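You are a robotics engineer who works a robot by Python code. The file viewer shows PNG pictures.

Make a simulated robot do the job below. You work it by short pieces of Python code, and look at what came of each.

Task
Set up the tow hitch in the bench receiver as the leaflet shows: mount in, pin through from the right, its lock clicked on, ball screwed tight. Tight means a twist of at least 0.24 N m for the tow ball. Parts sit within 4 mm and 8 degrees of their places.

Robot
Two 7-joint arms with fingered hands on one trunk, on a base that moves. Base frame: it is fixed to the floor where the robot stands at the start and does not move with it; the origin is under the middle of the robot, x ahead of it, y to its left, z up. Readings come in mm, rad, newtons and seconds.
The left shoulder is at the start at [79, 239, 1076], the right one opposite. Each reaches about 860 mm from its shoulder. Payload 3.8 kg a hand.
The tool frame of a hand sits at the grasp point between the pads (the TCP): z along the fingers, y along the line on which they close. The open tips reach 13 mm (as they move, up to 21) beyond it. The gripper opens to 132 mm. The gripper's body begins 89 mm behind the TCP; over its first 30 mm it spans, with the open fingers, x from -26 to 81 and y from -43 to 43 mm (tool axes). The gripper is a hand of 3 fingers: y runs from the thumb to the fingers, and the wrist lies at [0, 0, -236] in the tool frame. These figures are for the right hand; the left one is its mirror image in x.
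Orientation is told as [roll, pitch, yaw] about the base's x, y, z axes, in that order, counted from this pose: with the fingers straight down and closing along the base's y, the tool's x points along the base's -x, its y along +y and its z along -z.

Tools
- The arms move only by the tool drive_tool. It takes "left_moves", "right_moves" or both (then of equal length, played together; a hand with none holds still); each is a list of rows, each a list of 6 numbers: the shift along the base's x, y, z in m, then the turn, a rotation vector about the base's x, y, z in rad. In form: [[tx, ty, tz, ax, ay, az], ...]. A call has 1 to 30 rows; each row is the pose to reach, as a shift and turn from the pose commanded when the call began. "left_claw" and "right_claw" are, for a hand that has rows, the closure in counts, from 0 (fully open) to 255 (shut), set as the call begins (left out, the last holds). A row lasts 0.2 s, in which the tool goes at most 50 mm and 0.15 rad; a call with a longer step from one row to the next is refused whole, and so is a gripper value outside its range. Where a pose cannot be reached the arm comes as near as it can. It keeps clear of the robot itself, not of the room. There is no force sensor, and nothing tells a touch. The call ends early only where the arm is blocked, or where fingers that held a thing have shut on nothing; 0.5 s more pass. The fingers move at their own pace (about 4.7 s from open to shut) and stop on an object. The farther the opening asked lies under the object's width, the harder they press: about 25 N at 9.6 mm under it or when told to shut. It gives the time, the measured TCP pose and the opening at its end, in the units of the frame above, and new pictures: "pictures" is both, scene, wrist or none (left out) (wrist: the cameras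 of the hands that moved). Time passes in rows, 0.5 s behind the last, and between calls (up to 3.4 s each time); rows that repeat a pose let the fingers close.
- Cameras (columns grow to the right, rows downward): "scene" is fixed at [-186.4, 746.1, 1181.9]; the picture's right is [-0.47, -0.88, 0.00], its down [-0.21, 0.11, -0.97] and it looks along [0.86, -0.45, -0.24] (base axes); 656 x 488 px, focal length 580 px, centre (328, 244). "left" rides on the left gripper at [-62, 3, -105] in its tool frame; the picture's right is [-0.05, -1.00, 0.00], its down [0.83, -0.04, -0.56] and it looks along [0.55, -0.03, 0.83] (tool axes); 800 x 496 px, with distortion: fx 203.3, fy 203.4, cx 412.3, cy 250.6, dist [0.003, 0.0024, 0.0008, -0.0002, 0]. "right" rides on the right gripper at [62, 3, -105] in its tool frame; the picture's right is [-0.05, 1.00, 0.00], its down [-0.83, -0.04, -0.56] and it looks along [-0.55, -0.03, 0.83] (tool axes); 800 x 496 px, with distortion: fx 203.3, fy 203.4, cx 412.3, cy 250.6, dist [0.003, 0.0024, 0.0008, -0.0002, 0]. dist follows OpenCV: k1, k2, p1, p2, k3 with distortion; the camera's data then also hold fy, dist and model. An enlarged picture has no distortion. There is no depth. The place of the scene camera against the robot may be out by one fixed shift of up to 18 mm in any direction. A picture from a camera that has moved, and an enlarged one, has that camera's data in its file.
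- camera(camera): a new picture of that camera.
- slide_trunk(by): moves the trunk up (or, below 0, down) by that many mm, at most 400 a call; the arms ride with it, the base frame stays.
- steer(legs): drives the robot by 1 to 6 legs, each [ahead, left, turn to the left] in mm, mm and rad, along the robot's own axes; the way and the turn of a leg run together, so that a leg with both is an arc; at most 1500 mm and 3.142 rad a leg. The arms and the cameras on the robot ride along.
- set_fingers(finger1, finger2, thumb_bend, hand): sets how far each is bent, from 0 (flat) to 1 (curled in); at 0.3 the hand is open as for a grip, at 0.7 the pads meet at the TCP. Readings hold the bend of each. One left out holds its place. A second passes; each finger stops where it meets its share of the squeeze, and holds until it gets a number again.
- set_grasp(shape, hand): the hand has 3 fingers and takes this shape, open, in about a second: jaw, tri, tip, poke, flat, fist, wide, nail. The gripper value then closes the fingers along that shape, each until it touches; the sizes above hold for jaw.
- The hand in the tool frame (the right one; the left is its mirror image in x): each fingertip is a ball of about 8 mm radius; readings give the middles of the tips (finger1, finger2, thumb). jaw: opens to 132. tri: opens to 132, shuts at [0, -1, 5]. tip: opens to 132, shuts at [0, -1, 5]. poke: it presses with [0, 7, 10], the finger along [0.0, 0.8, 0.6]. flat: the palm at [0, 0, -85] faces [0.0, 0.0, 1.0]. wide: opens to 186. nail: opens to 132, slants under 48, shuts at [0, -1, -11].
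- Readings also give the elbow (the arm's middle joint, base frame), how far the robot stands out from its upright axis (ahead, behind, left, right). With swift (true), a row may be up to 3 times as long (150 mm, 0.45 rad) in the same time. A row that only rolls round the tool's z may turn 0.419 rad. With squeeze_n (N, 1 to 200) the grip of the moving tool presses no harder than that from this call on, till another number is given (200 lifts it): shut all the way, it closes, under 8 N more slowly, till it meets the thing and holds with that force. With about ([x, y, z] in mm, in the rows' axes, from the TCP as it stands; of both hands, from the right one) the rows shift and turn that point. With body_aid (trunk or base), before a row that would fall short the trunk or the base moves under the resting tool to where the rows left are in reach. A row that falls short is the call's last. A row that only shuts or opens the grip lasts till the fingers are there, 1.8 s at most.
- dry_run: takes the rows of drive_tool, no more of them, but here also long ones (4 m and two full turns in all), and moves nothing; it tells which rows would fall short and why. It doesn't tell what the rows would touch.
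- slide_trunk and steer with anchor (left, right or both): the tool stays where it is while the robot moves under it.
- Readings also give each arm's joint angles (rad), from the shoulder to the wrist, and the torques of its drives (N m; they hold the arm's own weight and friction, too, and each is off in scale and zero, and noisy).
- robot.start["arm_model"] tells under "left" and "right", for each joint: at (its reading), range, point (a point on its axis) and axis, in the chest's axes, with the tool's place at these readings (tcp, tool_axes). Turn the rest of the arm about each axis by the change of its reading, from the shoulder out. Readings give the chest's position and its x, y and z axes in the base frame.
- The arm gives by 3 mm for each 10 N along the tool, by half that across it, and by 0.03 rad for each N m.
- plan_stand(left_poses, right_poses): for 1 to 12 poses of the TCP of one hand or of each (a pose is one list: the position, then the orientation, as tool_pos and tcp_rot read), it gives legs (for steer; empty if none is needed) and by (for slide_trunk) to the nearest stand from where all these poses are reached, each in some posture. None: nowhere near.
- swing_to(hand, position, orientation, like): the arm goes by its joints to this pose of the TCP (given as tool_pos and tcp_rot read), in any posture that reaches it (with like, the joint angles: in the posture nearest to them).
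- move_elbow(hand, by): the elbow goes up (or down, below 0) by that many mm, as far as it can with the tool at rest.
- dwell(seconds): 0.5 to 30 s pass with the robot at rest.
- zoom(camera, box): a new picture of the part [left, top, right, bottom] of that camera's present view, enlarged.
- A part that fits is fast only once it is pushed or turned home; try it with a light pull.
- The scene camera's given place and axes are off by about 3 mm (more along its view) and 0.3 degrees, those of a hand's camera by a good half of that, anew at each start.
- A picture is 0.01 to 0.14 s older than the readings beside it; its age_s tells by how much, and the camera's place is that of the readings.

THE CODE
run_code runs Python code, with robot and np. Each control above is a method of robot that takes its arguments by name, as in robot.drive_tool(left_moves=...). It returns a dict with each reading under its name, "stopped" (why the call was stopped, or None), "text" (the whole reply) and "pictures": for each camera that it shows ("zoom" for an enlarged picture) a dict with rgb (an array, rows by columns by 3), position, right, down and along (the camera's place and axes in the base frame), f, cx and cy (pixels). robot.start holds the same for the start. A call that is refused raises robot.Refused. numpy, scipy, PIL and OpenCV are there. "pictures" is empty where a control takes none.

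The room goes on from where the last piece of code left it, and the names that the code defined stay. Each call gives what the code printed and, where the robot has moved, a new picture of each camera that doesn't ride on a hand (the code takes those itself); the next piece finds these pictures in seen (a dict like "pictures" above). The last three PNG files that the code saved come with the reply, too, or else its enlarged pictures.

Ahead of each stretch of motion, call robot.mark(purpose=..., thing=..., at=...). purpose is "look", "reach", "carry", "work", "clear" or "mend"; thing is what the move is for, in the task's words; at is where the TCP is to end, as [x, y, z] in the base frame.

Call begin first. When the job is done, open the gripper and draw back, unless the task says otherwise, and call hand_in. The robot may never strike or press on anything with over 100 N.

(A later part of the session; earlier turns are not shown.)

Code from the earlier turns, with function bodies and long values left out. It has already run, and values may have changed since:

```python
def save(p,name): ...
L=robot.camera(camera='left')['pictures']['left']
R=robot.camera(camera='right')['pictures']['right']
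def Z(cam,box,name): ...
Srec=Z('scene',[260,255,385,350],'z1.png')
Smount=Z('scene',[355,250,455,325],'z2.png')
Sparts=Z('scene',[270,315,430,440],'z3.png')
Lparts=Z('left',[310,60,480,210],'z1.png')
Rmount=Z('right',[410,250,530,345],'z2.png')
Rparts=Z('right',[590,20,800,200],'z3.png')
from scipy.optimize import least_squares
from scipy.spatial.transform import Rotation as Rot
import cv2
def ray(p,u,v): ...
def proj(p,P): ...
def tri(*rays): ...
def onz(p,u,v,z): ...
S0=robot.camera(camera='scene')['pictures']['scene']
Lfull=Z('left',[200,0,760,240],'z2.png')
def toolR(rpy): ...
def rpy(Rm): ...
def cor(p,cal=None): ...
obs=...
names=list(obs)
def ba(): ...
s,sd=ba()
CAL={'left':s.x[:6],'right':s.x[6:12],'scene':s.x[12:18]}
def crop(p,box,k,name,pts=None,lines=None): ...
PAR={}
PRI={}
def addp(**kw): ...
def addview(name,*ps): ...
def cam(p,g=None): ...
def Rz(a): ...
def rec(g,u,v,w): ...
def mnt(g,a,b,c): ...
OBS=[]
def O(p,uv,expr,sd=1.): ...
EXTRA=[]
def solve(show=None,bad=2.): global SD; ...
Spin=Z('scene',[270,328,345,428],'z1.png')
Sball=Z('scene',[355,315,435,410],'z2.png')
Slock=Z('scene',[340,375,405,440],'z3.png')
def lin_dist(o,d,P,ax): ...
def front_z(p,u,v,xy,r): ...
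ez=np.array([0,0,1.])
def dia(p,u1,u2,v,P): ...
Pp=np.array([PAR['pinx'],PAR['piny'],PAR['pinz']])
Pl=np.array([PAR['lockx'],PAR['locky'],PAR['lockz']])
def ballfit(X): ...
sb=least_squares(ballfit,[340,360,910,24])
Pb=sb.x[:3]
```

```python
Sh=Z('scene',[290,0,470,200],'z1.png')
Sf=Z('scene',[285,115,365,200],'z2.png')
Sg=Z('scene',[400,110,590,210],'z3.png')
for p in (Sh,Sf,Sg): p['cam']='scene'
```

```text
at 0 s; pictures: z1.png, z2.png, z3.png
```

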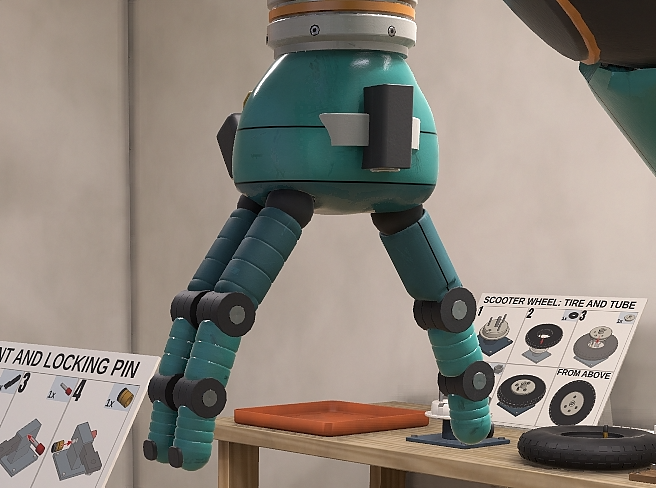

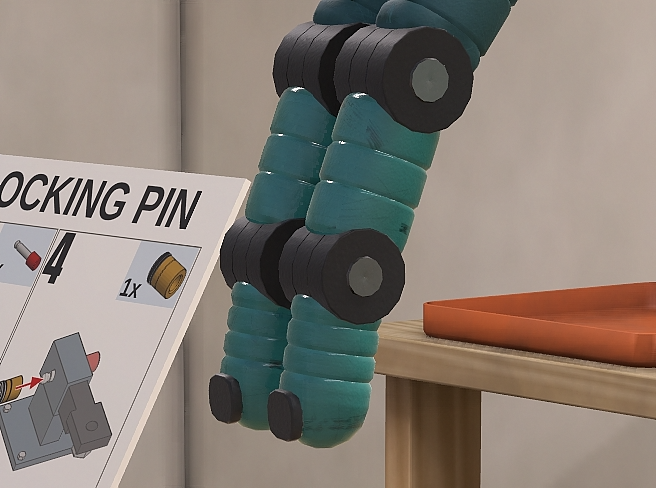

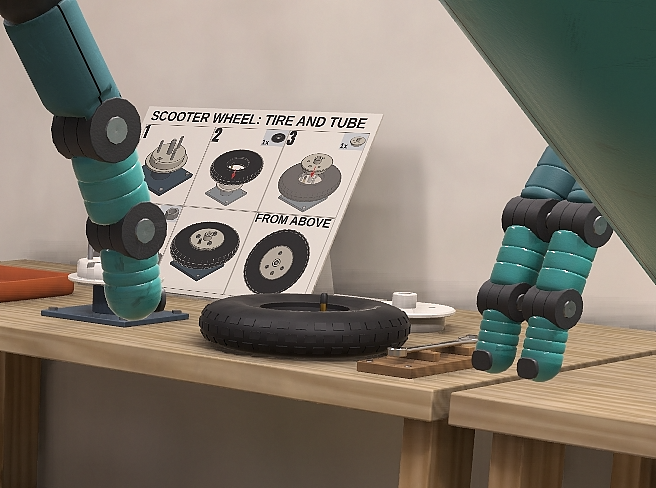

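```python
AM=robot.start['arm_model']
def fk(side,q,full=False):
    m=AM[side]; Rm=np.eye(3); t=np.zeros(3); pts=[];axs=[]
    for i in range(7):
        a=np.array(m['axis'][i]);a=a/np.linalg.norm(a); p=np.array(m['point'][i])
        pts.append(Rm@p+t); axs.append(Rm@a)
        Ri=cv2.Rodrigues(a*(q[i]-m['at'][i]))[0]
        t=Rm@(p-Ri@p)+t; Rm=Rm@Ri
    P=Rm@np.array(m['tcp'])+t; T=Rm@np.array(m['tool_axes']).T
    return (P,T,np.array(pts),np.array(axs)) if full else (P,T)
def chest(r): return np.array(r['chest position']),np.array(r['chest axes']).T
C0=chest(robot.start)
def stand(x,y,h,dz=0): return (Rz(h)@(C0[0]+[1.6,0,0])+[x,y,dz],Rz(h)@C0[1])
for sd_ in ('left','right'):
    P,T=fk(sd_,robot.start[sd_+'_joint angles']); print(C0[1]@P+C0[0],rpy(C0[1]@T))
def ik(side,P,T,C,q0,it=60,center=0.0):
    Pc=C[1].T@(np.array(P)-C[0]); Tc=C[1].T@T; rg=np.array(AM[side]['range']); q=np.array(q0,float); mid=rg.mean(1); hw=(rg[:,1]-rg[:,0])/2
    for k in range(it):
        p,t,pts,axs=fk(side,q,True)
        e=np.concatenate([(Pc-p)/300,cv2.Rodrigues(Tc@t.T)[0].ravel()])
        J=np.concatenate([np.cross(axs,p-pts).T/300,axs.T])
        Ji=J.T@np.linalg.inv(J@J.T+(1e-4+.02*min(1,e@e))*np.eye(6))
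        dq=Ji@e
        if center and k<it-6: dq+=-(np.eye(7)-Ji@J)@(center*((q-mid)/hw)**7)
        n=np.abs(dq).max(); dq*=min(1,.4/max(n,1e-9))
        q=np.clip(q+dq,rg[:,0],rg[:,1])
        if not center and e@e<1e-8: break
    return q,np.linalg.norm(e),np.minimum(q-rg[:,0],rg[:,1]-q),C[1]@pts[3]+C[0]
def torec(P): return Rz(PAR['ryaw']).T@(np.array(P)-[PAR['rx'],PAR['ry'],PAR['rz']])
print('feet',onz(cam(R),378,58,10),onz(cam(R),430,54,10))
print('corner',onz(cam(Lfull),186,313,822),torec(onz(cam(Lfull),186,313,822)),torec([PAR['tNRx'],PAR['tNRy'],822]))
print(torec(Pp),torec(Pl),torec(Pb),torec(mnt(PAR,-26,0,0)))
a=Z('left',[420,150,800,430],'z1.png'); a['cam']='left'; Lbody=a
b=Z('right',[300,0,500,125],'z2.png'); b['cam']='right'; Rbody=b
c=Z('scene',[430,300,656,488],'z3.png')
```

```text
[ 321.672  402.975 1111.039] [-0.    -0.001 -0.001]
[ 370.107   20.244 1067.224] [-0.001 -0.002 -0.   ]
feet [ 108.027 -110.193   10.   ] [107.508 107.646  10.   ]
corner [198.254 570.613 822.   ] [-357.863  266.896  -74.532] [-358.265 -345.494  -74.532]
[-219.71   145.566   34.665] [-281.147  101.72   -23.341] [-249.785   36.754   12.009] [  39.552 -273.032  -58.515]
at 0 s; pictures: z1.png, z2.png, z3.png
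```

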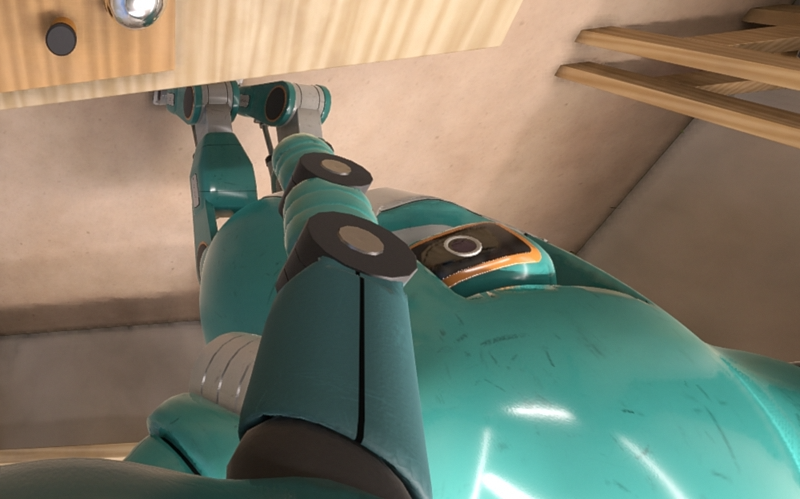

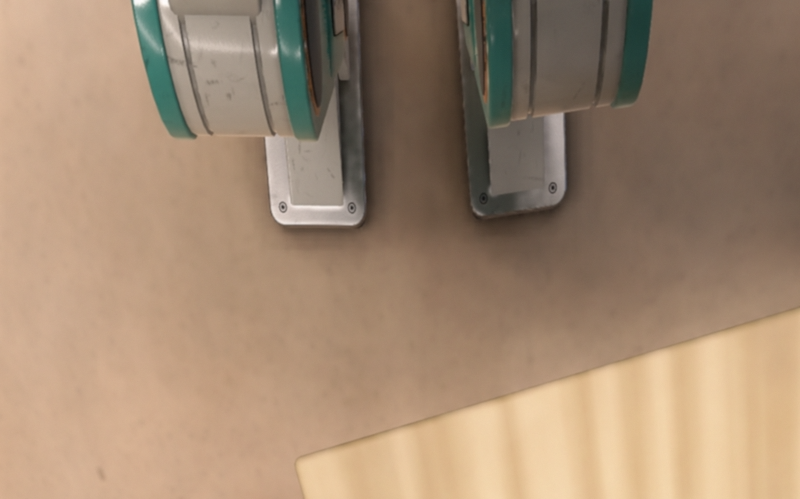

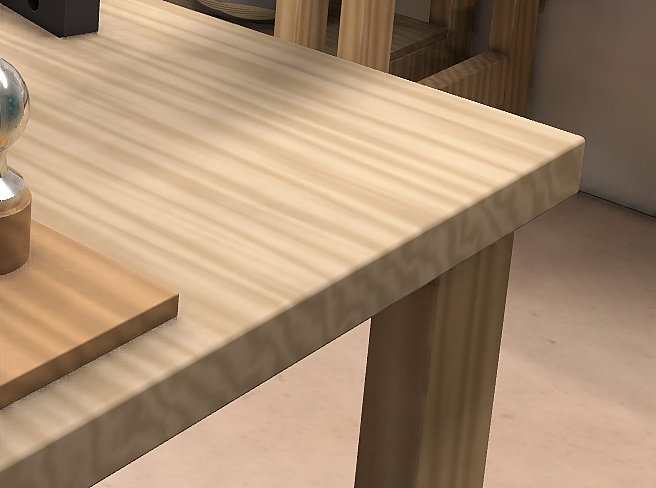

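```python
print('knee front',tri(ray(cam(Rbody),560,118),ray(cam(Lbody),215,82)),tri(ray(cam(Rbody),240,135),ray(cam(Lbody),308,84)))
ry_=PAR['ryaw']; U=Rz(ry_)[:,0]; V=Rz(ry_)[:,1]
def frame(z,x):
    z=np.array(z,float);z/=np.linalg.norm(z); x=np.array(x,float); x=x-z*(x@z); x/=np.linalg.norm(x); return np.stack([x,np.cross(z,x),z],1)
def keyposes(lean=np.radians(20),az=-.7):
    g=PAR
    d=np.array([np.cos(az),np.sin(az),0])
    Lp={'mount pick':(mnt(g,-26,0,3),toolR([0,0,g['myaw']])),
     'mount pre':(rec(g,0,125,3),toolR([0,0,ry_+np.pi/2])),
     'mount in':(rec(g,0,23,3),toolR([0,0,ry_+np.pi/2])),
     'lock pick':(np.array([Pl[0],Pl[1],859]),frame(d*np.cos(lean)-ez*np.sin(lean),-ez)),
     'lock pre':(rec(g,75,-54.5,0),frame(-ez*np.cos(lean)-U*np.sin(lean),-U)),
     'lock on':(rec(g,45,-54.5,0),frame(-ez*np.cos(lean)-U*np.sin(lean),-U)),
     'ball pick':(Pb,toolR([0,0,1.5])),
     'ball in':(rec(g,0,91,90),toolR([0,0,2.5]))}
    Rp={'pin pick':(Pp-[0,0,18],toolR([0,0,ry_])),'pin up':(Pp+[0,0,35],toolR([0,0,ry_])),
     'pin pre':(rec(g,-110,-54.5,0),frame(U,ez)),'pin in':(rec(g,-35,-54.5,0),frame(U,ez))}
    return Lp,Rp
rng=np.random.default_rng(0)
def best(side,P,T,C,n=4):
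    rg=np.array(AM[side]['range']); out=None
    for k in range(n):
        q0=np.array(robot.start[side+'_joint angles']) if k==0 else rng.uniform(rg[:,0],rg[:,1])
        q,e,m,el=ik(side,P,T,C,q0,40,.2)
        sc=m.min() if e<.004 else -e
        if out is None or sc>out[0]+.1: out=(sc,q,el,k)
    return out
Lp,Rp=keyposes()
for st in ((80,170,0,0),(80,170,0,90),(85,200,.186,0)):
    C=stand(*st); print(st,torec([st[0],st[1],0]))
    for side,D in (('left',Lp),('right',Rp)):
        for n,(P,T) in D.items():
            sc,q,el,k=best(side,P,T,C); print('  ',n,round(sc,2),q.round(2),el.round(),k)
def pose(P,T): return [float(x) for x in P]+[float(x) for x in rpy(T)]
print(robot.plan_stand(left_poses=[pose(*v) for v in Lp.values()],right_poses=[pose(*v) for v in Rp.values()]))
```

```text
knee front (array([135.887, 103.425, 431.515]), [2.7662808904579683, 2.766280890458002]) (array([ 137.647, -100.94 ,  432.401]), [2.0899206924989997, 2.0899206924990583])
(80, 170, 0, 0) [-548.175 -104.932 -896.532]
   mount pick 0.13 [ 1.78  0.06 -0.41  0.75 -2.52  1.88 -0.91] [ 461.  295. 1011.] 2
   mount pre 0.37 [ 1.58  1.49 -0.96  1.83 -1.47  1.63  0.94] [ 339.  678. 1114.] 2
   mount in 0.36 [ 1.78  1.25 -1.11  1.8   1.66 -1.64 -1.99] [ 403.  625. 1112.] 3
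   lock pick -0.23 [-0.87  0.48  0.51  2.51  2.06 -0.69  0.14] [-158.  545. 1013.] 1
   lock pre 0.22 [ 2.07  0.71 -1.56  0.75 -1.1   1.79 -0.9 ] [ 484.  458. 1128.] 1
   lock on 0.18 [ 2.32 -0.08  2.12  1.01  1.27  1.82 -1.8 ] [ 449.  252. 1138.] 1
   ball pick -0.12 [-0.22  2.33  0.96  2.51 -1.14  1.13  1.36] [ 283.  633. 1262.] 0
   ball in 0.12 [-0.43  2.44  0.95  1.59 -0.99  1.41  1.52] [ 322.  608. 1253.] 0
   pin pick 0.17 [ 2.44 -0.23 -1.32  0.99  1.83 -1.52 -0.03] [ 374.  178. 1156.] 0
   pin up 0.19 [ 2.54 -0.21 -1.25  0.93  1.89 -1.6  -0.06] [ 365.  179. 1184.] 0
   pin pre 0.29 [ 0.58 -0.11 -1.06  1.97 -1.25 -1.15  2.5 ] [183.   5. 760.] 0
   pin in 0.25 [ 0.72 -0.15 -0.89  1.81 -1.14 -1.05  2.53] [228.  24. 773.] 0
(80, 170, 0, 90) [-548.175 -104.932 -896.532]
   mount pick 0.61 [ 1.95  0.21 -1.5   0.65  1.65 -1.36  2.35] [ 474.  313. 1137.] 1
   mount pre 0.67 [ 1.89  1.49 -1.64  1.84 -1.46  1.23  0.93] [ 350.  667. 1233.] 3
   mount in 0.71 [ 2.01  1.24 -1.71  1.8   1.7  -1.22 -1.99] [ 411.  610. 1236.] 3
   lock pick 0.1 [-0.37  1.68 -0.75  2.42  1.25  0.85  0.86] [ 130.  736. 1186.] 1
   lock pre 0.4 [ 1.99  0.65 -1.75  0.71 -1.    1.61 -0.97] [ 487.  448. 1182.] 1
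   lock on 0.53 [ 2.06  0.76 -1.87  0.99 -0.9   1.47 -0.86] [ 481.  476. 1211.] 1
   ball pick -0.14 [-0.69  2.43  1.01  2.51 -1.62  1.01  1.59] [ 340.  619. 1304.] 0
   ball in 0.11 [-0.61  2.45  0.94  1.67 -1.08  1.2   1.57] [ 340.  611. 1317.] 0
   pin pick 0.11 [ 2.27 -0.29 -1.43  0.99  1.72 -1.41 -0.01] [ 378.  182. 1192.] 0
   pin up 0.15 [ 2.38 -0.25 -1.36  1.    1.79 -1.47 -0.02] [ 377.  179. 1225.] 0
   pin pre 0.2 [ 0.41 -0.1  -1.    1.76 -1.49 -0.93  2.81] [136.  -6. 846.] 0
   pin in 0.18 [ 0.58 -0.16 -0.85  1.6  -1.4  -0.86  2.82] [188.  18. 854.] 0
(85, 200, 0.186, 0) [-537.712  -76.375 -896.532]
   mount pick -0.12 [ 2.16 -0.26 -1.09  0.03  1.35 -1.53  2.05] [ 422.  315. 1073.] 2
   mount pre 0.63 [ 2.34  1.17 -1.9   1.7  -1.19  1.26  0.88] [ 338.  659. 1215.] 2
   mount in 0.45 [ 2.02  0.93 -1.35  1.61 -1.43  1.55  1.13] [ 396.  620. 1136.] 2
   lock pick -0.48 [ 2.29  2.57 -2.57  2.51 -0.97  0.28 -3.  ] [ -69.  703. 1097.] 0
   lock pre -0.07 [ 2.08  0.32 -1.24  0.44 -1.42  1.91 -0.96] [ 442.  375. 1110.] 1
   lock on 0.26 [ 2.22  0.33 -1.91  0.5  -0.76  1.75 -1.  ] [ 447.  431. 1136.] 2
   ball pick -0.05 [-0.57  2.57  1.36  2.41 -1.18  1.17  1.39] [ 279.  649. 1249.] 0
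   ball in 0.37 [ 2.2   1.12 -1.41  1.6   1.87 -1.64 -1.42] [ 354.  654. 1193.] 1
   pin pick 0.48 [ 2.33  0.08 -1.34  1.4   1.8  -1.5   0.24] [ 453.  194. 1163.] 0
   pin up 0.44 [ 2.42  0.1  -1.29  1.35  1.88 -1.57  0.21] [ 445.  191. 1194.] 0
   pin pre 0.34 [ 0.46  0.02 -0.99  2.18  1.83  1.19 -0.66] [197.   6. 750.] 2
   pin in 0.44 [ 0.72  0.11 -0.89  2.05 -1.1  -1.28  2.56] [291.   8. 764.] 1
code13:36: UserWarning: Gimbal lock detected. Setting third angle to zero since it is not possible to uniquely determine all angles.
  print(robot.plan_stand(left_poses=[pose(*v) for v in Lp.values()],right_poses=[pose(*v) for v in Rp.values()]))
{'stopped': None, 'text': 'legs: None\nby: None', 'legs': None, 'by': None, 'pictures': {}}
at 0 s; pictures: scene
```

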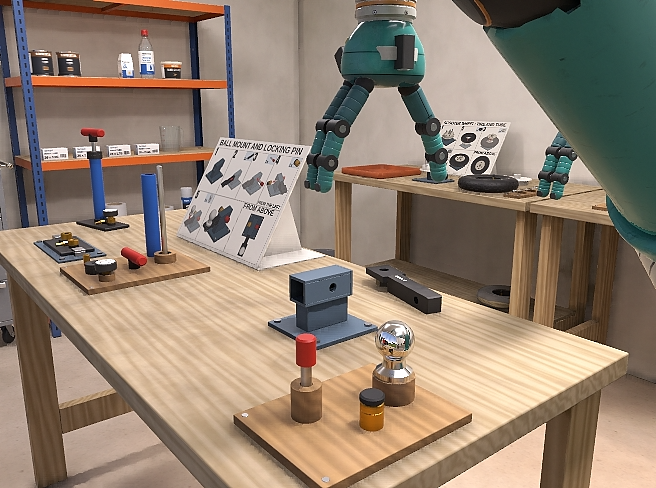

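```python
import warnings; warnings.filterwarnings('ignore')
g=PAR
LpF={'lock pick':(np.array([Pl[0],Pl[1],860]),frame(-ez,U)),'lock pre':(rec(g,85,-54.5,0),frame(-U,-ez)),'lock on':(rec(g,45,-54.5,0),frame(-U,-ez))}
RpF={'pin pick':(Pp-[0,0,14],frame(-ez,U)),'pin up':(Pp+[0,0,60],frame(-ez,U)),'pin pre':(rec(g,-115,-54.5,0),frame(U,ez)),'pin in':(rec(g,-39,-54.5,0),frame(U,ez)),'ball pick':(Pb,frame(-ez,V)),'ball in':(rec(g,0,91,95),frame(-ez,V))}
for u0,v0,dz in ((-130,490,0),(-130,490,80)):
    P=rec(g,u0,v0,0); C=stand(P[0],P[1],ry_-np.pi/2,dz); print(u0,v0,dz,P)
    for side,D in (('left',LpF),('right',RpF)):
        for n,(P,T) in D.items():
            sc,q,el,k=best(side,P,T,C); print('  ',n,round(sc,2),q.round(2),torec(el).round(),k)
print(robot.plan_stand(left_poses=[pose(*v) for v in LpF.values()],right_poses=[pose(*v) for v in RpF.values()])['text'])
print(robot.plan_stand(left_poses=[pose(*Lp[k]) for k in ('mount pick','mount pre','mount in')])['text'])
print(robot.plan_stand(right_poses=[pose(*Lp[k]) for k in ('mount pick','mount pre','mount in')])['text'])
d=(Lp['mount pick'][0]-robot.start['left_tool_pos'])/1000
print(robot.dry_run(left_moves=[[*(d*.7),0,0,0],[*d,0,0,-.074]]))
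print('mower',onz(cam(R),700,412,0),onz(cam(R),668,395,0),'bench behind',onz(cam(L),345,299,0))
a=Z('left',[0,0,420,420],'z1.png'); b=Z('right',[600,150,800,496],'z2.png')
```

```text
-130 490 0 [380.92  832.013 896.532]
   lock pick 0.48 [ 2.1   0.27 -1.35  1.53  1.62 -1.53  1.7 ] [ 18.  92. 212.] 3
   lock pre 0.07 [ 0.91  0.68  0.17  1.21 -1.02  1.67 -2.93] [276. 239. -38.] 0
   lock on 0.52 [ 0.89  0.73 -0.02  1.3   2.23 -1.49  0.19] [287. 243. -32.] 2
   pin pick 0.19 [ 2.13  1.07 -1.33  2.32  1.82 -1.47  1.72] [-518.  131.  279.] 0
   pin up 0.27 [ 2.29  1.11 -1.27  2.24  2.03 -1.56  1.65] [-519.  148.  322.] 0
   pin pre 0.86 [ 0.99  0.49 -0.24  1.46  2.01 -1.14  0.31] [-465.  216.  -60.] 0
   pin in 0.78 [ 1.07  0.38 -0.35  1.42  1.93 -1.01  0.33] [-424.  199.  -58.] 0
   ball pick 0.49 [ 2.04  1.1  -1.35  1.99  1.76 -1.52 -0.23] [-532.  134.  258.] 0
   ball in 0.42 [ 2.38  0.41 -1.34  1.49  1.93 -1.59  0.03] [-298.  108.  315.] 0
-130 490 80 [380.92  832.013 896.532]
   lock pick 0.54 [ 1.95  0.22 -1.41  1.49 -1.68  1.47 -1.45] [ 16.  95. 234.] 1
   lock pre 0.52 [ 1.51  1.11 -1.82  1.    0.46  1.49  2.38] [318. 170. 197.] 2
   lock on 0.45 [ 0.89  0.67 -0.08  1.08  2.21 -1.55 -0.04] [269. 242.  34.] 3
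   pin pick 0.17 [ 1.93  1.01 -1.41  2.34  1.56 -1.42  1.77] [-514.  118.  301.] 0
   pin up 0.18 [ 2.11  1.07 -1.34  2.33  1.8  -1.47  1.72] [-517.  129.  355.] 0
   pin pre 0.8 [ 0.95  0.4  -0.24  1.26  2.01 -1.21  0.09] [-444.  230.    3.] 0
   pin in 0.69 [ 1.01  0.29 -0.32  1.22  1.95 -1.1   0.09] [-402.  216.    4.] 0
   ball pick 0.51 [ 1.84  1.05 -1.34  2.    1.56 -1.46 -0.21] [-533.  127.  281.] 0
   ball in 0.51 [ 2.24  0.38 -1.39  1.56  1.79 -1.5   0.09] [-299.   94.  346.] 0
legs: None
by: None
legs: [[0.0, 0.0, -0.524]]
by: 0.0
legs: [[0.0, 225.0, 0.0], [0.0, 0.0, 1.047]]
by: 0.0
{'stopped': None, 'text': 'left hand would fall short: row 1, 2 (row 1: joint 2 at its end (1 is at the shoulder); short by 65.0 mm and 0.0 rad; another posture of the arm reaches the last pose; with body_aid the robot looks for a place from which the rows are in reach)\nleft fingertips at the last pose, as now bent (base frame): [[706.0, 187.0, 837.0], [682.0, 189.0, 837.0], [683.0, 39.0, 838.0]]', 'left hand would fall short': 'row 1, 2 (row 1: joint 2 at its end (1 is at the shoulder); short by 65.0 mm and 0.0 rad; another posture of the arm reaches the last pose; with body_aid the robot looks for a place from which the rows are in reach)', 'left fingertips at the last pose, as now bent (base frame)': [[706.0, 187.0, 837.0], [682.0, 189.0, 837.0], [683.0, 39.0, 838.0]], 'pictures': {}}
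mower [4013.401 3855.79     0.   ] [3471.486 3115.738    0.   ] bench behind [-957.869  913.692    0.   ]
at 0 s; pictures: scene, z1.png, z2.png
```

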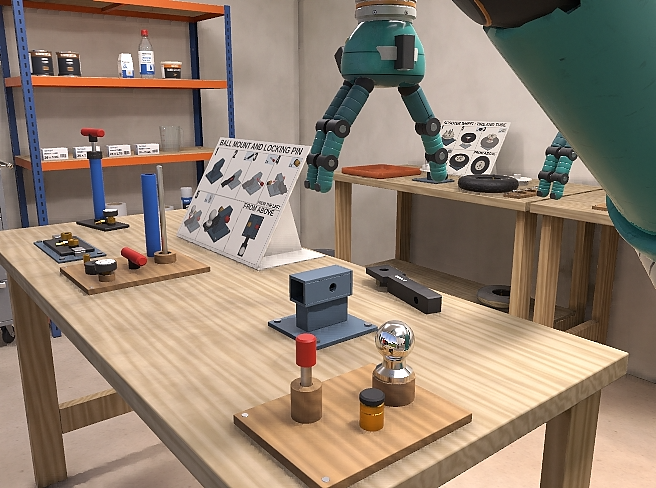

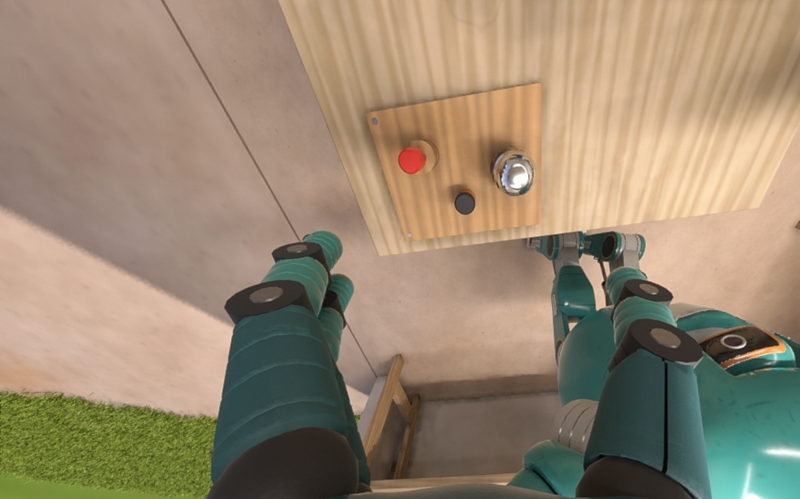

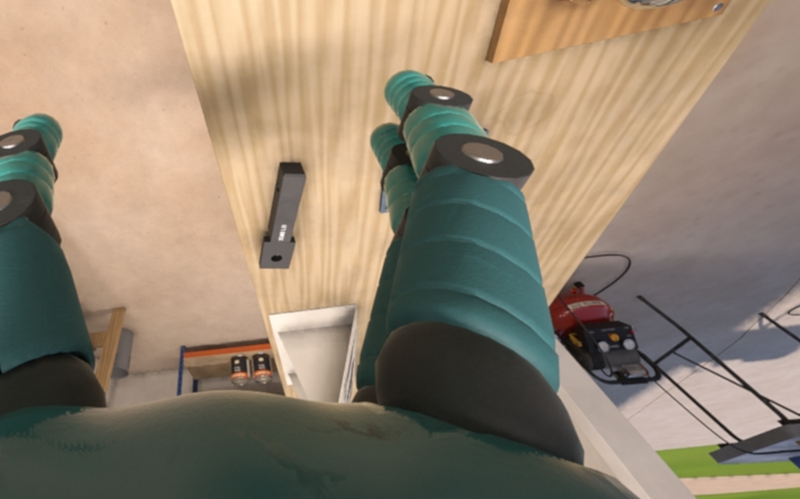

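```python
Sleaf=Z('scene',[175,130,335,280],'z1.png'); Sleaf['cam']='scene'
for uv in ((258,270),(326,255),(177,236),(211,271),(87,295)): print(uv,onz(cam(S0),*uv,823),torec(onz(cam(S0),*uv,823)))
for k in LpF: print(k,robot.plan_stand(left_poses=[pose(*LpF[k])])['text'])
for k in RpF: print(k,robot.plan_stand(right_poses=[pose(*RpF[k])])['text'])
```

```text
(258, 270) [970.469 296.878 823.   ] [ 350.397 -144.945  -73.532]
(326, 255) [1014.015  104.815  823.   ] [ 357.668 -341.748  -73.532]
(177, 236) [1383.936  372.888  823.   ] [ 770.79  -146.722  -73.532]
(211, 271) [1011.046  390.539  823.   ] [407.598 -60.405 -73.532]
(87, 295) [964.322 648.171 823.   ] [409.332 201.423 -73.532]
lock pick legs: []
by: 0.0
lock pre legs: [[600.0, -225.0, 0.0]]
by: 0.0
lock on legs: [[600.0, -225.0, 0.0]]
by: 0.0
pin pick legs: [[-75.0, 375.0, 0.0]]
by: 0.0
pin up legs: [[-75.0, 375.0, 0.0]]
by: 0.0
pin pre legs: [[0.0, 75.0, 0.0]]
by: 0.0
pin in legs: [[0.0, 75.0, 0.0]]
by: -100.0
ball pick legs: [[0.0, 225.0, 0.0]]
by: 0.0
ball in legs: [[0.0, 225.0, 0.0], [0.0, 0.0, 1.047]]
by: 0.0
at 0 s; pictures: scene, z1.png
```

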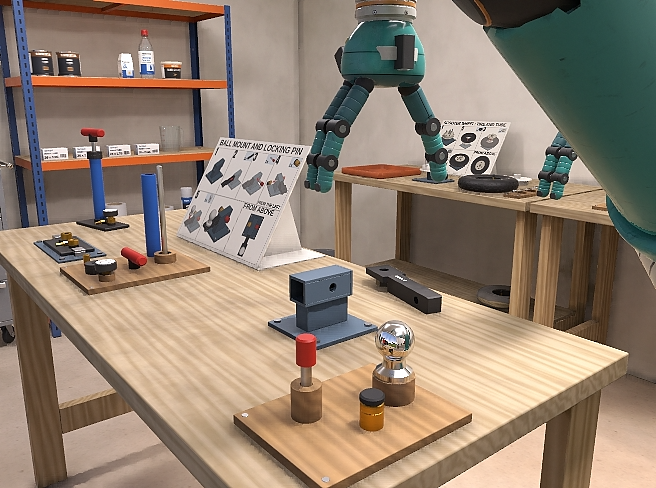

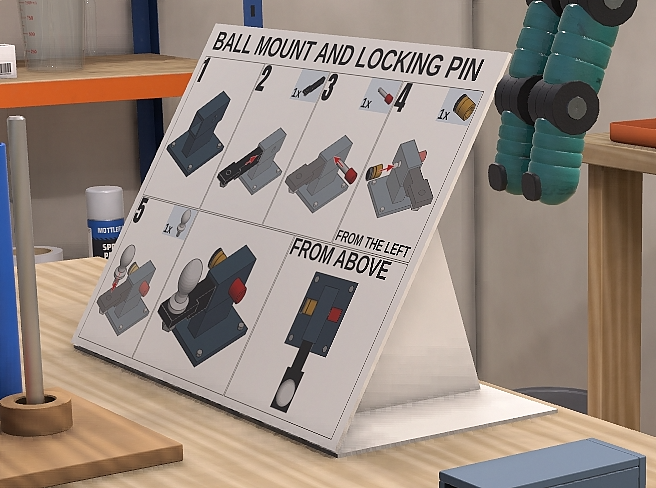

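```python
Sh0=dict(Sh); ST0=robot.start
def show(r,sides=('left','right')):
    global ST
    ST=r
    print('t',r.get('clock'),'stopped',r['stopped'],'base',r.get('robot x, y, heading'),'chest',r.get('chest position'))
    for s_ in sides:
        if s_+'_tool_pos' in r:
            print(s_,r[s_+'_tool_pos'],r[s_+'_tcp_rot'],'rec',torec(r[s_+'_tool_pos']).round(1),'w',r[s_+'_gripper_width'],r[s_+'_fingertips'])
            print('   q',r[s_+'_joint angles'],'tau',r[s_+'_joint torques'],'elbow',r[s_+'_elbow'])
robot.mark(purpose='reach',thing='mount',at=[float(x) for x in mnt(PAR,-26,0,3)])
r=robot.steer(legs=[[-12,59,-0.4]]); show(r); print(r['text'])
print({k:v for k,v in r['pictures']['scene'].items() if k!='rgb'})
L1=robot.camera(camera='left')['pictures']['left']; save(L1,'l.png')
R1=robot.camera(camera='right')['pictures']['right']; save(R1,'r.png')
```

```text
t 1.8 stopped None base [0.7, 61.3, -0.399] chest [36.2, 45.6, 1080.9]
left [453.3, 307.9, 1109.9] [0.0, -0.001, -0.393] rec [-155.8  -38.5  213.4] w 131.9 [[-12.3, 73.5, 4.3], [11.9, 73.6, 5.0], [-0.4, -75.1, 3.8]]
   q [1.18, 2.318, -0.314, 1.946, -0.813, 1.766, -1.161] tau [2.91, 8.0, 4.23, -3.06, 0.07, 0.02, -0.02] elbow [236.9, 499.8, 1267.2]
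right [350.0, -64.2, 1066.7] [0.0, -0.003, -0.397] rec [-326.2 -385.   170.2] w 131.9 [[11.8, 74.5, 4.5], [-11.9, 73.8, 4.6], [0.2, -74.8, 3.5]]
   q [2.166, 0.595, -0.845, 1.787, 1.892, -2.004, 0.215] tau [14.82, 4.39, 6.44, -0.78, 0.12, -0.2, -0.15] elbow [274.6, -322.0, 1168.4]
clock: 1.8
left_tool_pos: [453.3, 307.9, 1109.9]
left_tcp_rot: [0.0, -0.001, -0.393]
left_gripper_width: 131.9
left_shape: jaw
left_bend: [0.3, 0.3, 0.3]
left_fingertips: [[-12.3, 73.5, 4.3], [11.9, 73.6, 5.0], [-0.4, -75.1, 3.8]]
left_joint angles: [1.18, 2.318, -0.314, 1.946, -0.813, 1.766, -1.161]
left_joint torques: [2.91, 8.0, 4.23, -3.06, 0.07, 0.02, -0.02]
left_elbow: [236.9, 499.8, 1267.2]
right_tool_pos: [350.0, -64.2, 1066.7]
right_tcp_rot: [0.0, -0.003, -0.397]
right_gripper_width: 131.9
right_shape: jaw
right_bend: [0.3, 0.3, 0.3]
right_fingertips: [[11.8, 74.5, 4.5], [-11.9, 73.8, 4.6], [0.2, -74.8, 3.5]]
right_joint angles: [2.166, 0.595, -0.845, 1.787, 1.892, -2.004, 0.215]
right_joint torques: [14.82, 4.39, 6.44, -0.78, 0.12, -0.2, -0.15]
right_elbow: [274.6, -322.0, 1168.4]
trunk travel left (down, up): [-383.0, 99.0]
robot x, y, heading: [0.7, 61.3, -0.399]
stands out: [465.0, 280.0, 576.0, 315.0]
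chest position: [36.2, 45.6, 1080.9]
chest axes: [[0.8298, -0.3461, -0.4379], [0.385, 0.9229, 0.0], [0.4041, -0.1686, 0.899]]
{'position': array([-186.4,  746.1, 1181.9]), 'right': array([-0.468, -0.884,  0.   ]), 'down': array([-0.212,  0.112, -0.971]), 'along': array([ 0.858, -0.454, -0.239]), 'f': 580.1, 'cx': 328.0, 'cy': 244.0, 'age_s': 0.041}
at 2 s; pictures: scene, l.png, r.png
```

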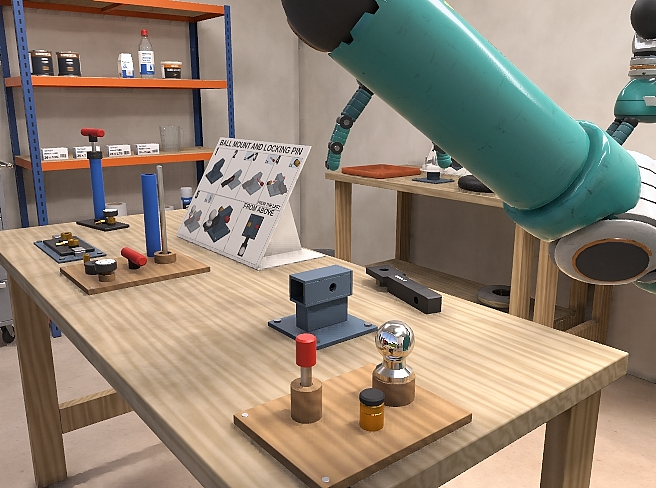

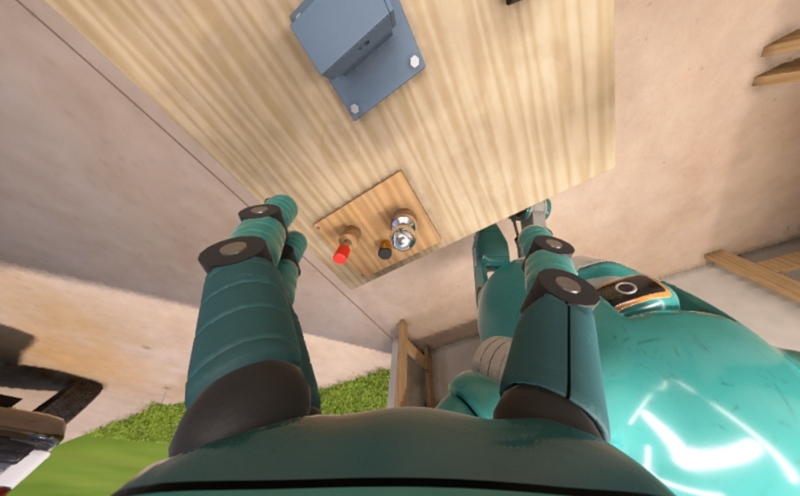

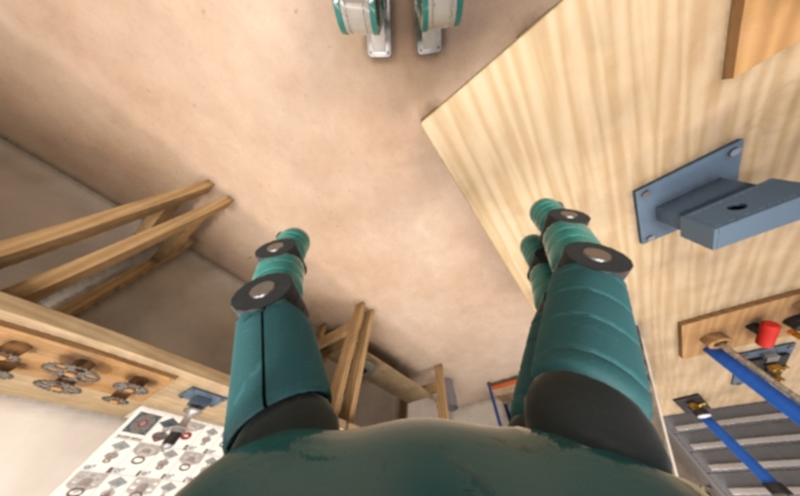

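```python
def addview(name,*ps):
    for i in range(6):
        if f'{name}{i}' not in PAR: addp(**{f'{name}{i}':(0.,.5 if i<3 else .002)})
        PRI[f'{name}{i}']=(0.,.5 if i<3 else .002)
    for p in ps: p['view']=name
addview('vL0_');addview('vR0_')
def Z(c,box,name,view=None):
    p=robot.zoom(camera=c,box=[int(round(b)) for b in box])['pictures']['zoom']; p['cam']=c
    if name: save(p,name)
    if view: addview(view,p)
    return p
L1['cam']='left';R1['cam']='right'; addview('vL1_',L1); addview('vR1_',R1)
L1rec=Z('left',[270,0,450,125],'z1.png','vL1_')
R1rec=Z('right',[620,130,800,260],'z2.png','vR1_')
L1p=Z('left',[300,160,450,295],'z3.png','vL1_')
print(onz(cam(L1),100,390,0),onz(cam(L1),40,420,0),onz(cam(L1),0,410,0))
```

```text
[-934.957 5054.531    0.   ] [-1254.057  6833.398     0.   ] [-830.269 6766.878    0.   ]
at 2 s; pictures: z1.png, z2.png, z3.png
```

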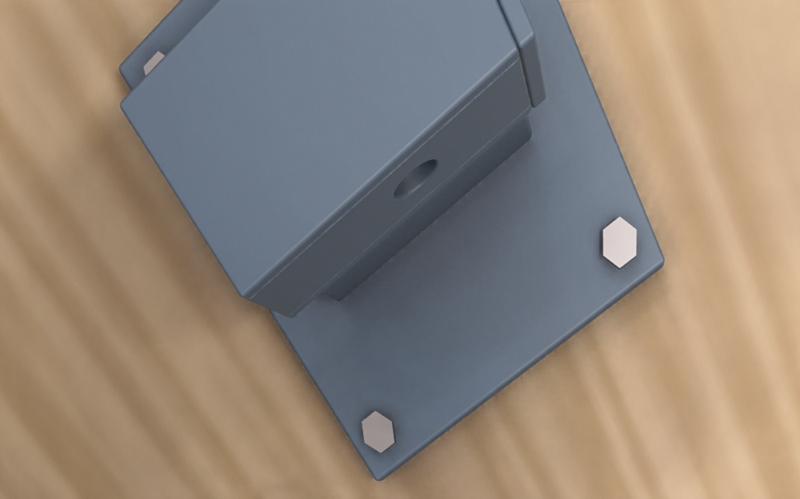

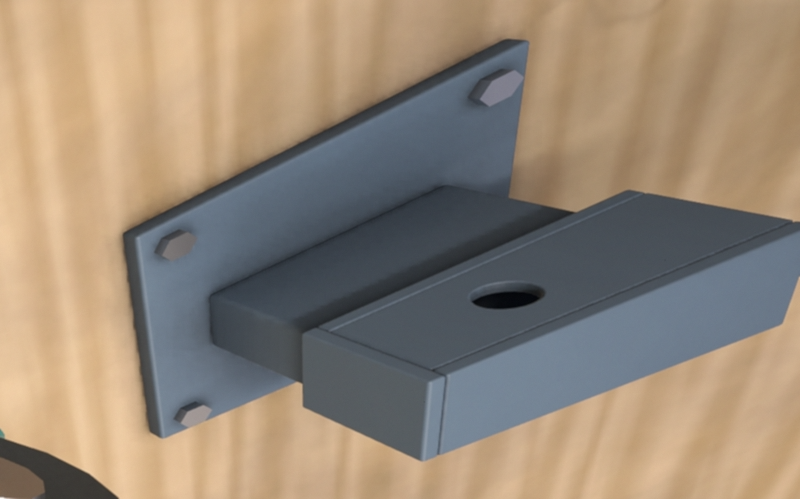

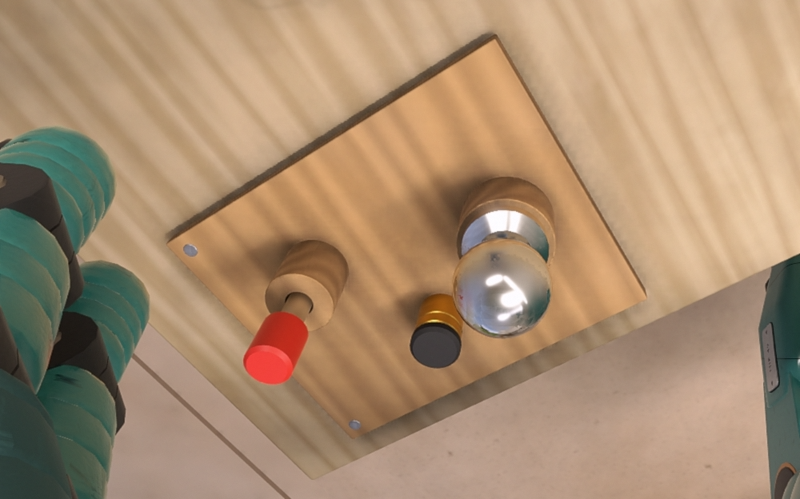

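```python
addp(k1u=-54.,k1v=4.,k2u=-54.,k2v=-103.,k3u=54.,k3v=4.,k4u=54.,k4v=-103.,kw=-62.)
O(Srec,(561.5,351.5),'rec(g,k2u,k2v,kw)');O(Srec,(96.5,332),'rec(g,k3u,k3v,kw)')
for uv,e in [((378,432),'k1u,k1v,kw'),((620,242.7),'k2u,k2v,kw'),((120,104.5),'rW/2,0,rH/2'),((242,297),'-rW/2,0,rH/2'),((292,319),'-rW/2,0,-rH/2'),((518,48),'-rW/2,-rL,rH/2'),((416,178.5),'-rW/2,-rdh,0'),((664.5,261.5),'-pW/2,pB,zt-rz+pT'),((378,481.5),'-pW/2,pF,zt-rz+pT')]:
    O(L1rec,uv,f'rec(g,{e})',1.5)
for uv,e in [((501.5,88),'k1u,k1v,kw'),((178.5,246.5),'k2u,k2v,kw'),((195,415.5),'k4u,k4v,kw'),((507.5,296),'-rW/2,-rdh,0'),((629,190),'-rW/2,0,-rH/2'),((783,324),'rW/2,0,rH/2'),((445,375),'-rW/2,-rL,rH/2'),((422,461.5),'rW/2,-rL-rt,rH/2'),((303,333),'-rW/2,-rL-rt,-rH/2')]:
    O(R1rec,uv,f'rec(g,{e})',1.5)
def Op(p,n,uv,sd=1.2):
    zz='zb' if n[0]=='b' else 'zt' if n=='tNR' else n+'z'
    O(p,uv,f'np.array([{n}x,{n}y,{zz}])',sd)
for n,uv in (('bFR',(496,37)),('bNR',(646,299)),('bFL',(167,243)),('s1',(190,250)),('s2',(355,424.5)),('lock',(435,347)),('pin',(267,365.5))): Op(L1p,n,uv)
Op(R1,'tNR',(422,122))
solve()
def T_of(r,s): return toolR(r[s+'_tcp_rot'])
CMD={s_:[np.array(ST[s_+'_tool_pos']),toolR([0,0,-.398])] for s_ in ('left','right')}
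def path(P0,T0,wps,step=45,astep=.14,n=None,ease=True):
    # smooth path through waypoints [(P,T),...]
    from scipy.interpolate import PchipInterpolator
    Ps=[np.array(P0,float)]+[np.array(w[0],float) for w in wps]; Ts=[T0]+[w[1] for w in wps]
    rv=[Rot.from_matrix(T@T0.T).as_rotvec() for T in Ts]
    d=[max(np.linalg.norm(Ps[i+1]-Ps[i])/step,Rot.from_matrix(Ts[i+1]@Ts[i].T).magnitude()/astep,1e-3) for i in range(len(wps))]
    t=np.concatenate([[0],np.cumsum(d)])
    f=PchipInterpolator(t,np.hstack([np.array(Ps),np.array(rv)]))
    N=n or max(1,int(np.ceil(t[-1])))
    while True:
        s=np.arange(N+1)/N
        if ease and N>3: s=s-0.4*np.sin(2*np.pi*s)/(2*np.pi)
        X=f(s*t[-1])
        if np.linalg.norm(np.diff(X[:,:3],axis=0),axis=1).max()<=49 and np.linalg.norm(np.diff(X[:,3:],axis=0),axis=1).max()<=.148: break
        N+=1
    return [[*map(float,(x[:3]-Ps[0])/1000),*map(float,x[3:])] for x in X[1:]]
g=PAR
Tm=toolR([0,0,g['myaw']])
rows=path(*CMD['left'],[(mnt(g,-26,0,70),Tm)]); print(len(rows))
print(robot.dry_run(left_moves=rows)['text'])
C=chest(ST)
for k in range(3): print(ik('left',mnt(g,-26,0,70),Tm,C,[[1.18, 2.318, -0.314, 1.946, -0.813, 1.766, -1.161],[2,1,-1.5,1.3,-1.4,1.5,-1],[1.8,1.5,-1,1.5,-1.4,1.5,-1]][k],60,.2))
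```

```text
cost 30.300696897095083 n 194
left0=-0.9075±1.6, left1=1.628±1.4, left2=0.9307±1.4, left3=-0.001268±0.0023, left4=-0.001168±0.0021, left5=-0.000319±0.0022, right0=-1.038±1.4, right1=1.48±1.3, right2=1.231±1.3, right3=-1.45e-05±0.002, right4=-0.002562±0.002, right5=-0.0001724±0.002, scene0=6.142±2.5, scene1=-3.32±2, scene2=3.26±4.1, scene3=0.0004388±0.001, scene4=0.002±0.0022, scene5=-0.001321±0.001, zt=821.3±2.5, zb=832.3±2.4, rx=599.2±2, ry=375.4±1.8, ryaw=0.1868±0.0026, rz=896.1±2.1, rW=42.63±0.29, rH=42.46±0.27, rt=4.595±0.1, rL=91.7±0.51, rdh=54.67±0.33, rD=15.82±0.33, pW=129.4±0.87, pF=14.59±0.38, pB=-113.8±0.73, pT=7.827±0.37, qW=30.98±0.94, qF=-8.717±0.42, qB=-91.09±0.87, mx=716.2±2.7, my=110.8±1.5, myaw=-0.07374±0.0024, mS=31.49±0.22, mL=141±0.89, mPL=71.7±0.54, mPW=51.48±0.35, mPT=12.56±0.22, mh=42.02±0.5, mdh=36.26±0.46, mc=1.899±0.11, mcl=2.841±0.25, bNRx=272.4±1.4, bNRy=305±1.5, bFRx=438.6±1.5, bFRy=336±1.6, bFLx=398.3±1.6, bFLy=551.2±2.6, s1x=390.8±1.6, s1y=540.3±2.5, s1z=833.3±2.5, s2x=243±1.6, s2y=512.6±2.4, s2z=833.3±2.5, lockx=304.5±1.4, locky=422.5±1.9, lockz=871.6±2.3, pinx=357±1.4, piny=477.4±2.1, pinz=930.1±2, tNRx=311±1.5, tNRy=-32.22±1.8, k1u=-52.84±0.52, k1v=3.47±0.44, k2u=-53.1±0.44, k2v=-102.8±0.63, k3u=52.91±1.1, k3v=3.069±0.74, k4u=52.15±1.3, k4v=-103±0.89, kw=-63.28±0.47
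11
left hand would fall short: row 10, 11 (row 10: joint 2 at its end (1 is at the shoulder); short by 23.0 mm and 0.017 rad; another posture of the arm reaches the last pose; with body_aid the robot looks for a place from which the rows are in reach)
left fingertips at the last pose, as now bent (base frame): [[707.0, 185.0, 901.0], [683.0, 187.0, 901.0], [684.0, 38.0, 902.0]]
(array([-0.908,  2.566,  1.219,  0.995, -1.063,  1.409, -0.927]), np.float64(0.28193476908747145), array([0.244, 0.   , 1.347, 0.96 , 1.799, 0.598, 2.075]), array([ 437.018,  334.615, 1179.759]))
(array([ 2.077,  1.191, -1.594,  1.237, -1.298,  1.492, -0.777]), np.float64(1.0592145720521699e-15), array([0.89 , 1.375, 0.972, 1.202, 1.564, 0.516, 2.225]), array([ 476.168,  320.922, 1158.897]))
(array([ 2.041,  1.19 , -1.529,  1.237, -1.332,  1.518, -0.77 ]), np.float64(4.2368582882086796e-16), array([0.926, 1.375, 1.036, 1.202, 1.53 , 0.49 , 2.232]), array([ 477.232,  322.4  , 1152.151]))
at 2 s; pictures: scene
```

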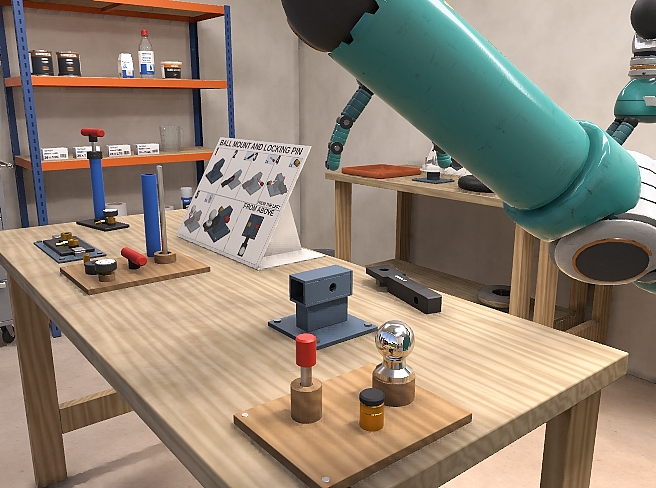

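```python
def simswing(side,q0,q1,C):
    for t in np.linspace(0,1,7):
        P,T,pts,_=fk(side,np.array(q0)*(1-t)+np.array(q1)*t,True); Pw=C[1]@P+C[0]
        print(Pw.round(),torec(Pw).round(),rpy(C[1]@T).round(2),(C[1]@pts[3]+C[0]).round())
Pa=mnt(g,-26,0,90)
q1=ik('left',Pa,Tm,C,[2,1.2,-1.5,1.3,-1.4,1.5,-1],60,.2)[0]; print(q1)
simswing('left',ST['left_joint angles'],q1,C)
q=q1
for P,T in ((mnt(g,-26,0,0),Tm),(mnt(g,-26,0,130),Tm),(rec(g,0,-60,80),toolR([0,0,.8])),(rec(g,0,130,60),toolR([0,0,1.757])),(rec(g,0,130,0),toolR([0,0,1.757])),(rec(g,0,25,0),toolR([0,0,1.757]))):
    q,e,m,el=ik('left',P,T,C,q,60,.1); print(q,round(e,4),el)
```

```text
[ 2.123  1.192 -1.611  1.222 -1.277  1.522 -0.787]
[ 453.  308. 1108.] [-156.  -39.  212.] [-0.  -0.  -0.4] [ 238.  501. 1267.]
[ 505.  305. 1077.] [-106.  -51.  181.] [-0.17 -0.02 -0.28] [ 282.  515. 1222.]
[ 554.  284. 1037.] [-61. -81. 141.] [-0.28  0.01 -0.2 ] [ 330.  507. 1185.]
[596. 247. 995.] [ -27. -125.   99.] [-0.31  0.07 -0.15] [ 379.  480. 1159.]
[630. 201. 958.] [  -2. -177.   62.] [-0.26  0.1  -0.11] [ 423.  437. 1148.]
[660. 154. 933.] [  19. -229.   37.] [-0.15  0.09 -0.09] [ 456.  381. 1152.]
[690. 113. 927.] [  41. -275.   31.] [-0.   -0.   -0.07] [ 474.  319. 1169.]
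[ 1.954  1.164 -1.598  1.253 -1.342  1.365 -0.763] 0.0 [ 481.842  320.211 1127.484]
[ 2.204  1.187 -1.631  1.177 -1.244  1.591 -0.809] 0.0 [ 469.99   314.38  1187.773]
[ 2.146  1.815 -1.558  1.656 -1.288  1.646 -0.074] 0.0 [ 365.054  484.67  1181.87 ]
[ 1.844  2.131 -1.47   1.51  -1.26   1.569  0.384] 0.0 [ 277.789  533.834 1183.667]
[ 1.669  2.119 -1.511  1.559 -1.208  1.352  0.375] 0.0 [ 282.389  530.962 1186.711]
[ 1.648  1.981 -1.354  1.695 -1.277  1.394  0.684] 0.0 [ 322.338  515.512 1176.234]
at 2 s; pictures: none, as the robot has not moved
```

```python
Pa=mnt(g,-26,0,105)
q1=ik('left',Pa,Tm,C,q1,60,.1)[0]
robot.mark(purpose='reach',thing='mount',at=[float(x) for x in mnt(PAR,-26,0,3)])
r=robot.swing_to(hand='left',position=[float(x) for x in Pa],orientation=[float(x) for x in rpy(Tm)],like=[float(x) for x in q1]); show(r)
CMD['left']=[Pa.copy(),Tm.copy()]
def snap(c,name,view=None):
    p=robot.camera(camera=c)['pictures'][c]; p['cam']=c
    if name: save(p,name)
    if view: addview(view,p)
    return p
L2=snap('left','l.png','vL2_')
L2m=Z('left',[310,0,510,200],'z1.png','vL2_')
S2=Z('scene',[340,170,480,320],'z2.png')
```

```text
t 4.7 stopped None base [0.7, 61.5, -0.401] chest [37.0, 43.6, 1082.5]
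left [690.7, 112.5, 941.3] [0.001, -0.001, -0.073] rec [  41.  -275.3   45.2] w 131.9 [[-12.3, 73.5, 4.3], [11.9, 73.6, 5.0], [-0.4, -75.1, 3.8]]
   q [2.175, 1.19, -1.665, 1.208, -1.241, 1.527, -0.799] tau [14.94, 2.74, 4.95, -1.29, -0.06, -0.06, -0.05] elbow [468.2, 318.2, 1181.2]
right [349.8, -63.9, 1066.8] [0.0, -0.003, -0.397] rec [-326.7 -385.3  170.7] w 131.9 [[11.8, 74.5, 4.5], [-11.9, 73.8, 4.6], [0.2, -74.8, 3.5]]
   q [2.164, 0.595, -0.846, 1.787, 1.89, -2.002, 0.213] tau [13.91, 5.21, 6.33, -0.28, 0.12, -0.18, -0.14] elbow [274.6, -322.0, 1168.4]
at 5 s; pictures: scene, l.png, z1.png, z2.png
```

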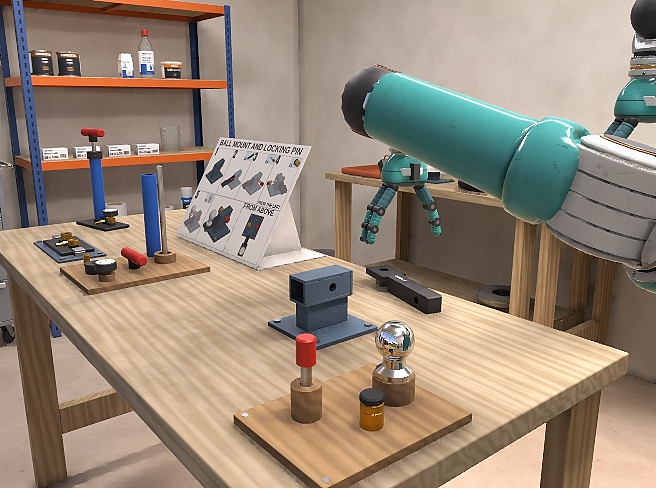

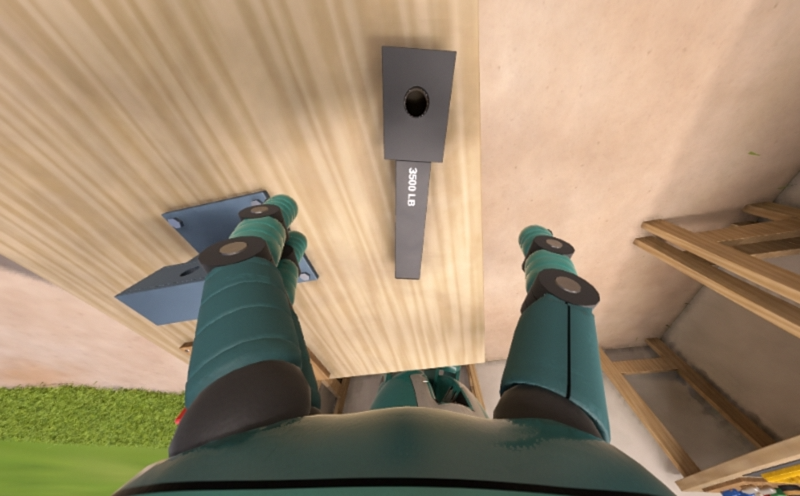

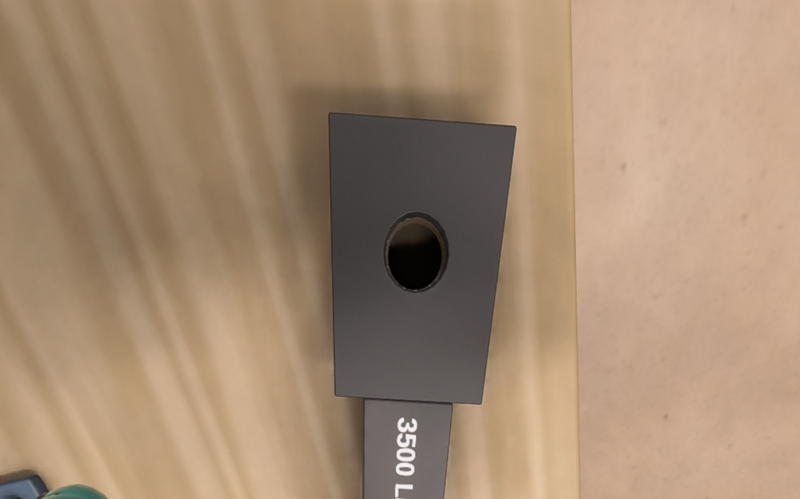

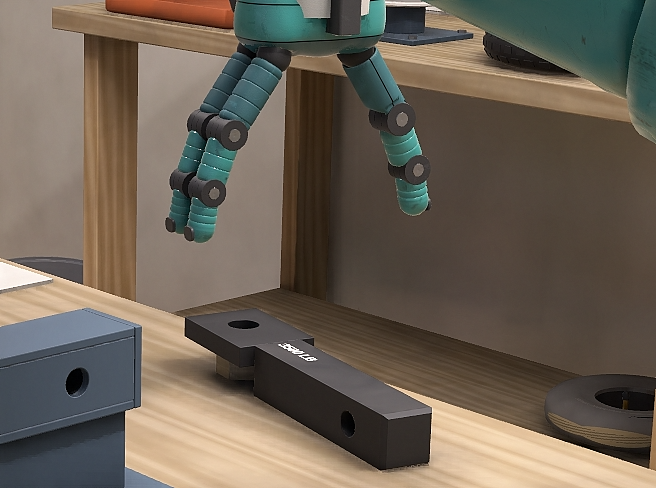

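```python
ST2=ST
L2s=Z('left',[340,145,500,290],'z1.png','vL2_')
L2r=Z('left',[105,180,335,330],'z2.png','vL2_')
S2f=Z('scene',[350,195,450,255],'z3.png')
```

```text
at 5 s; pictures: z1.png, z2.png, z3.png
```

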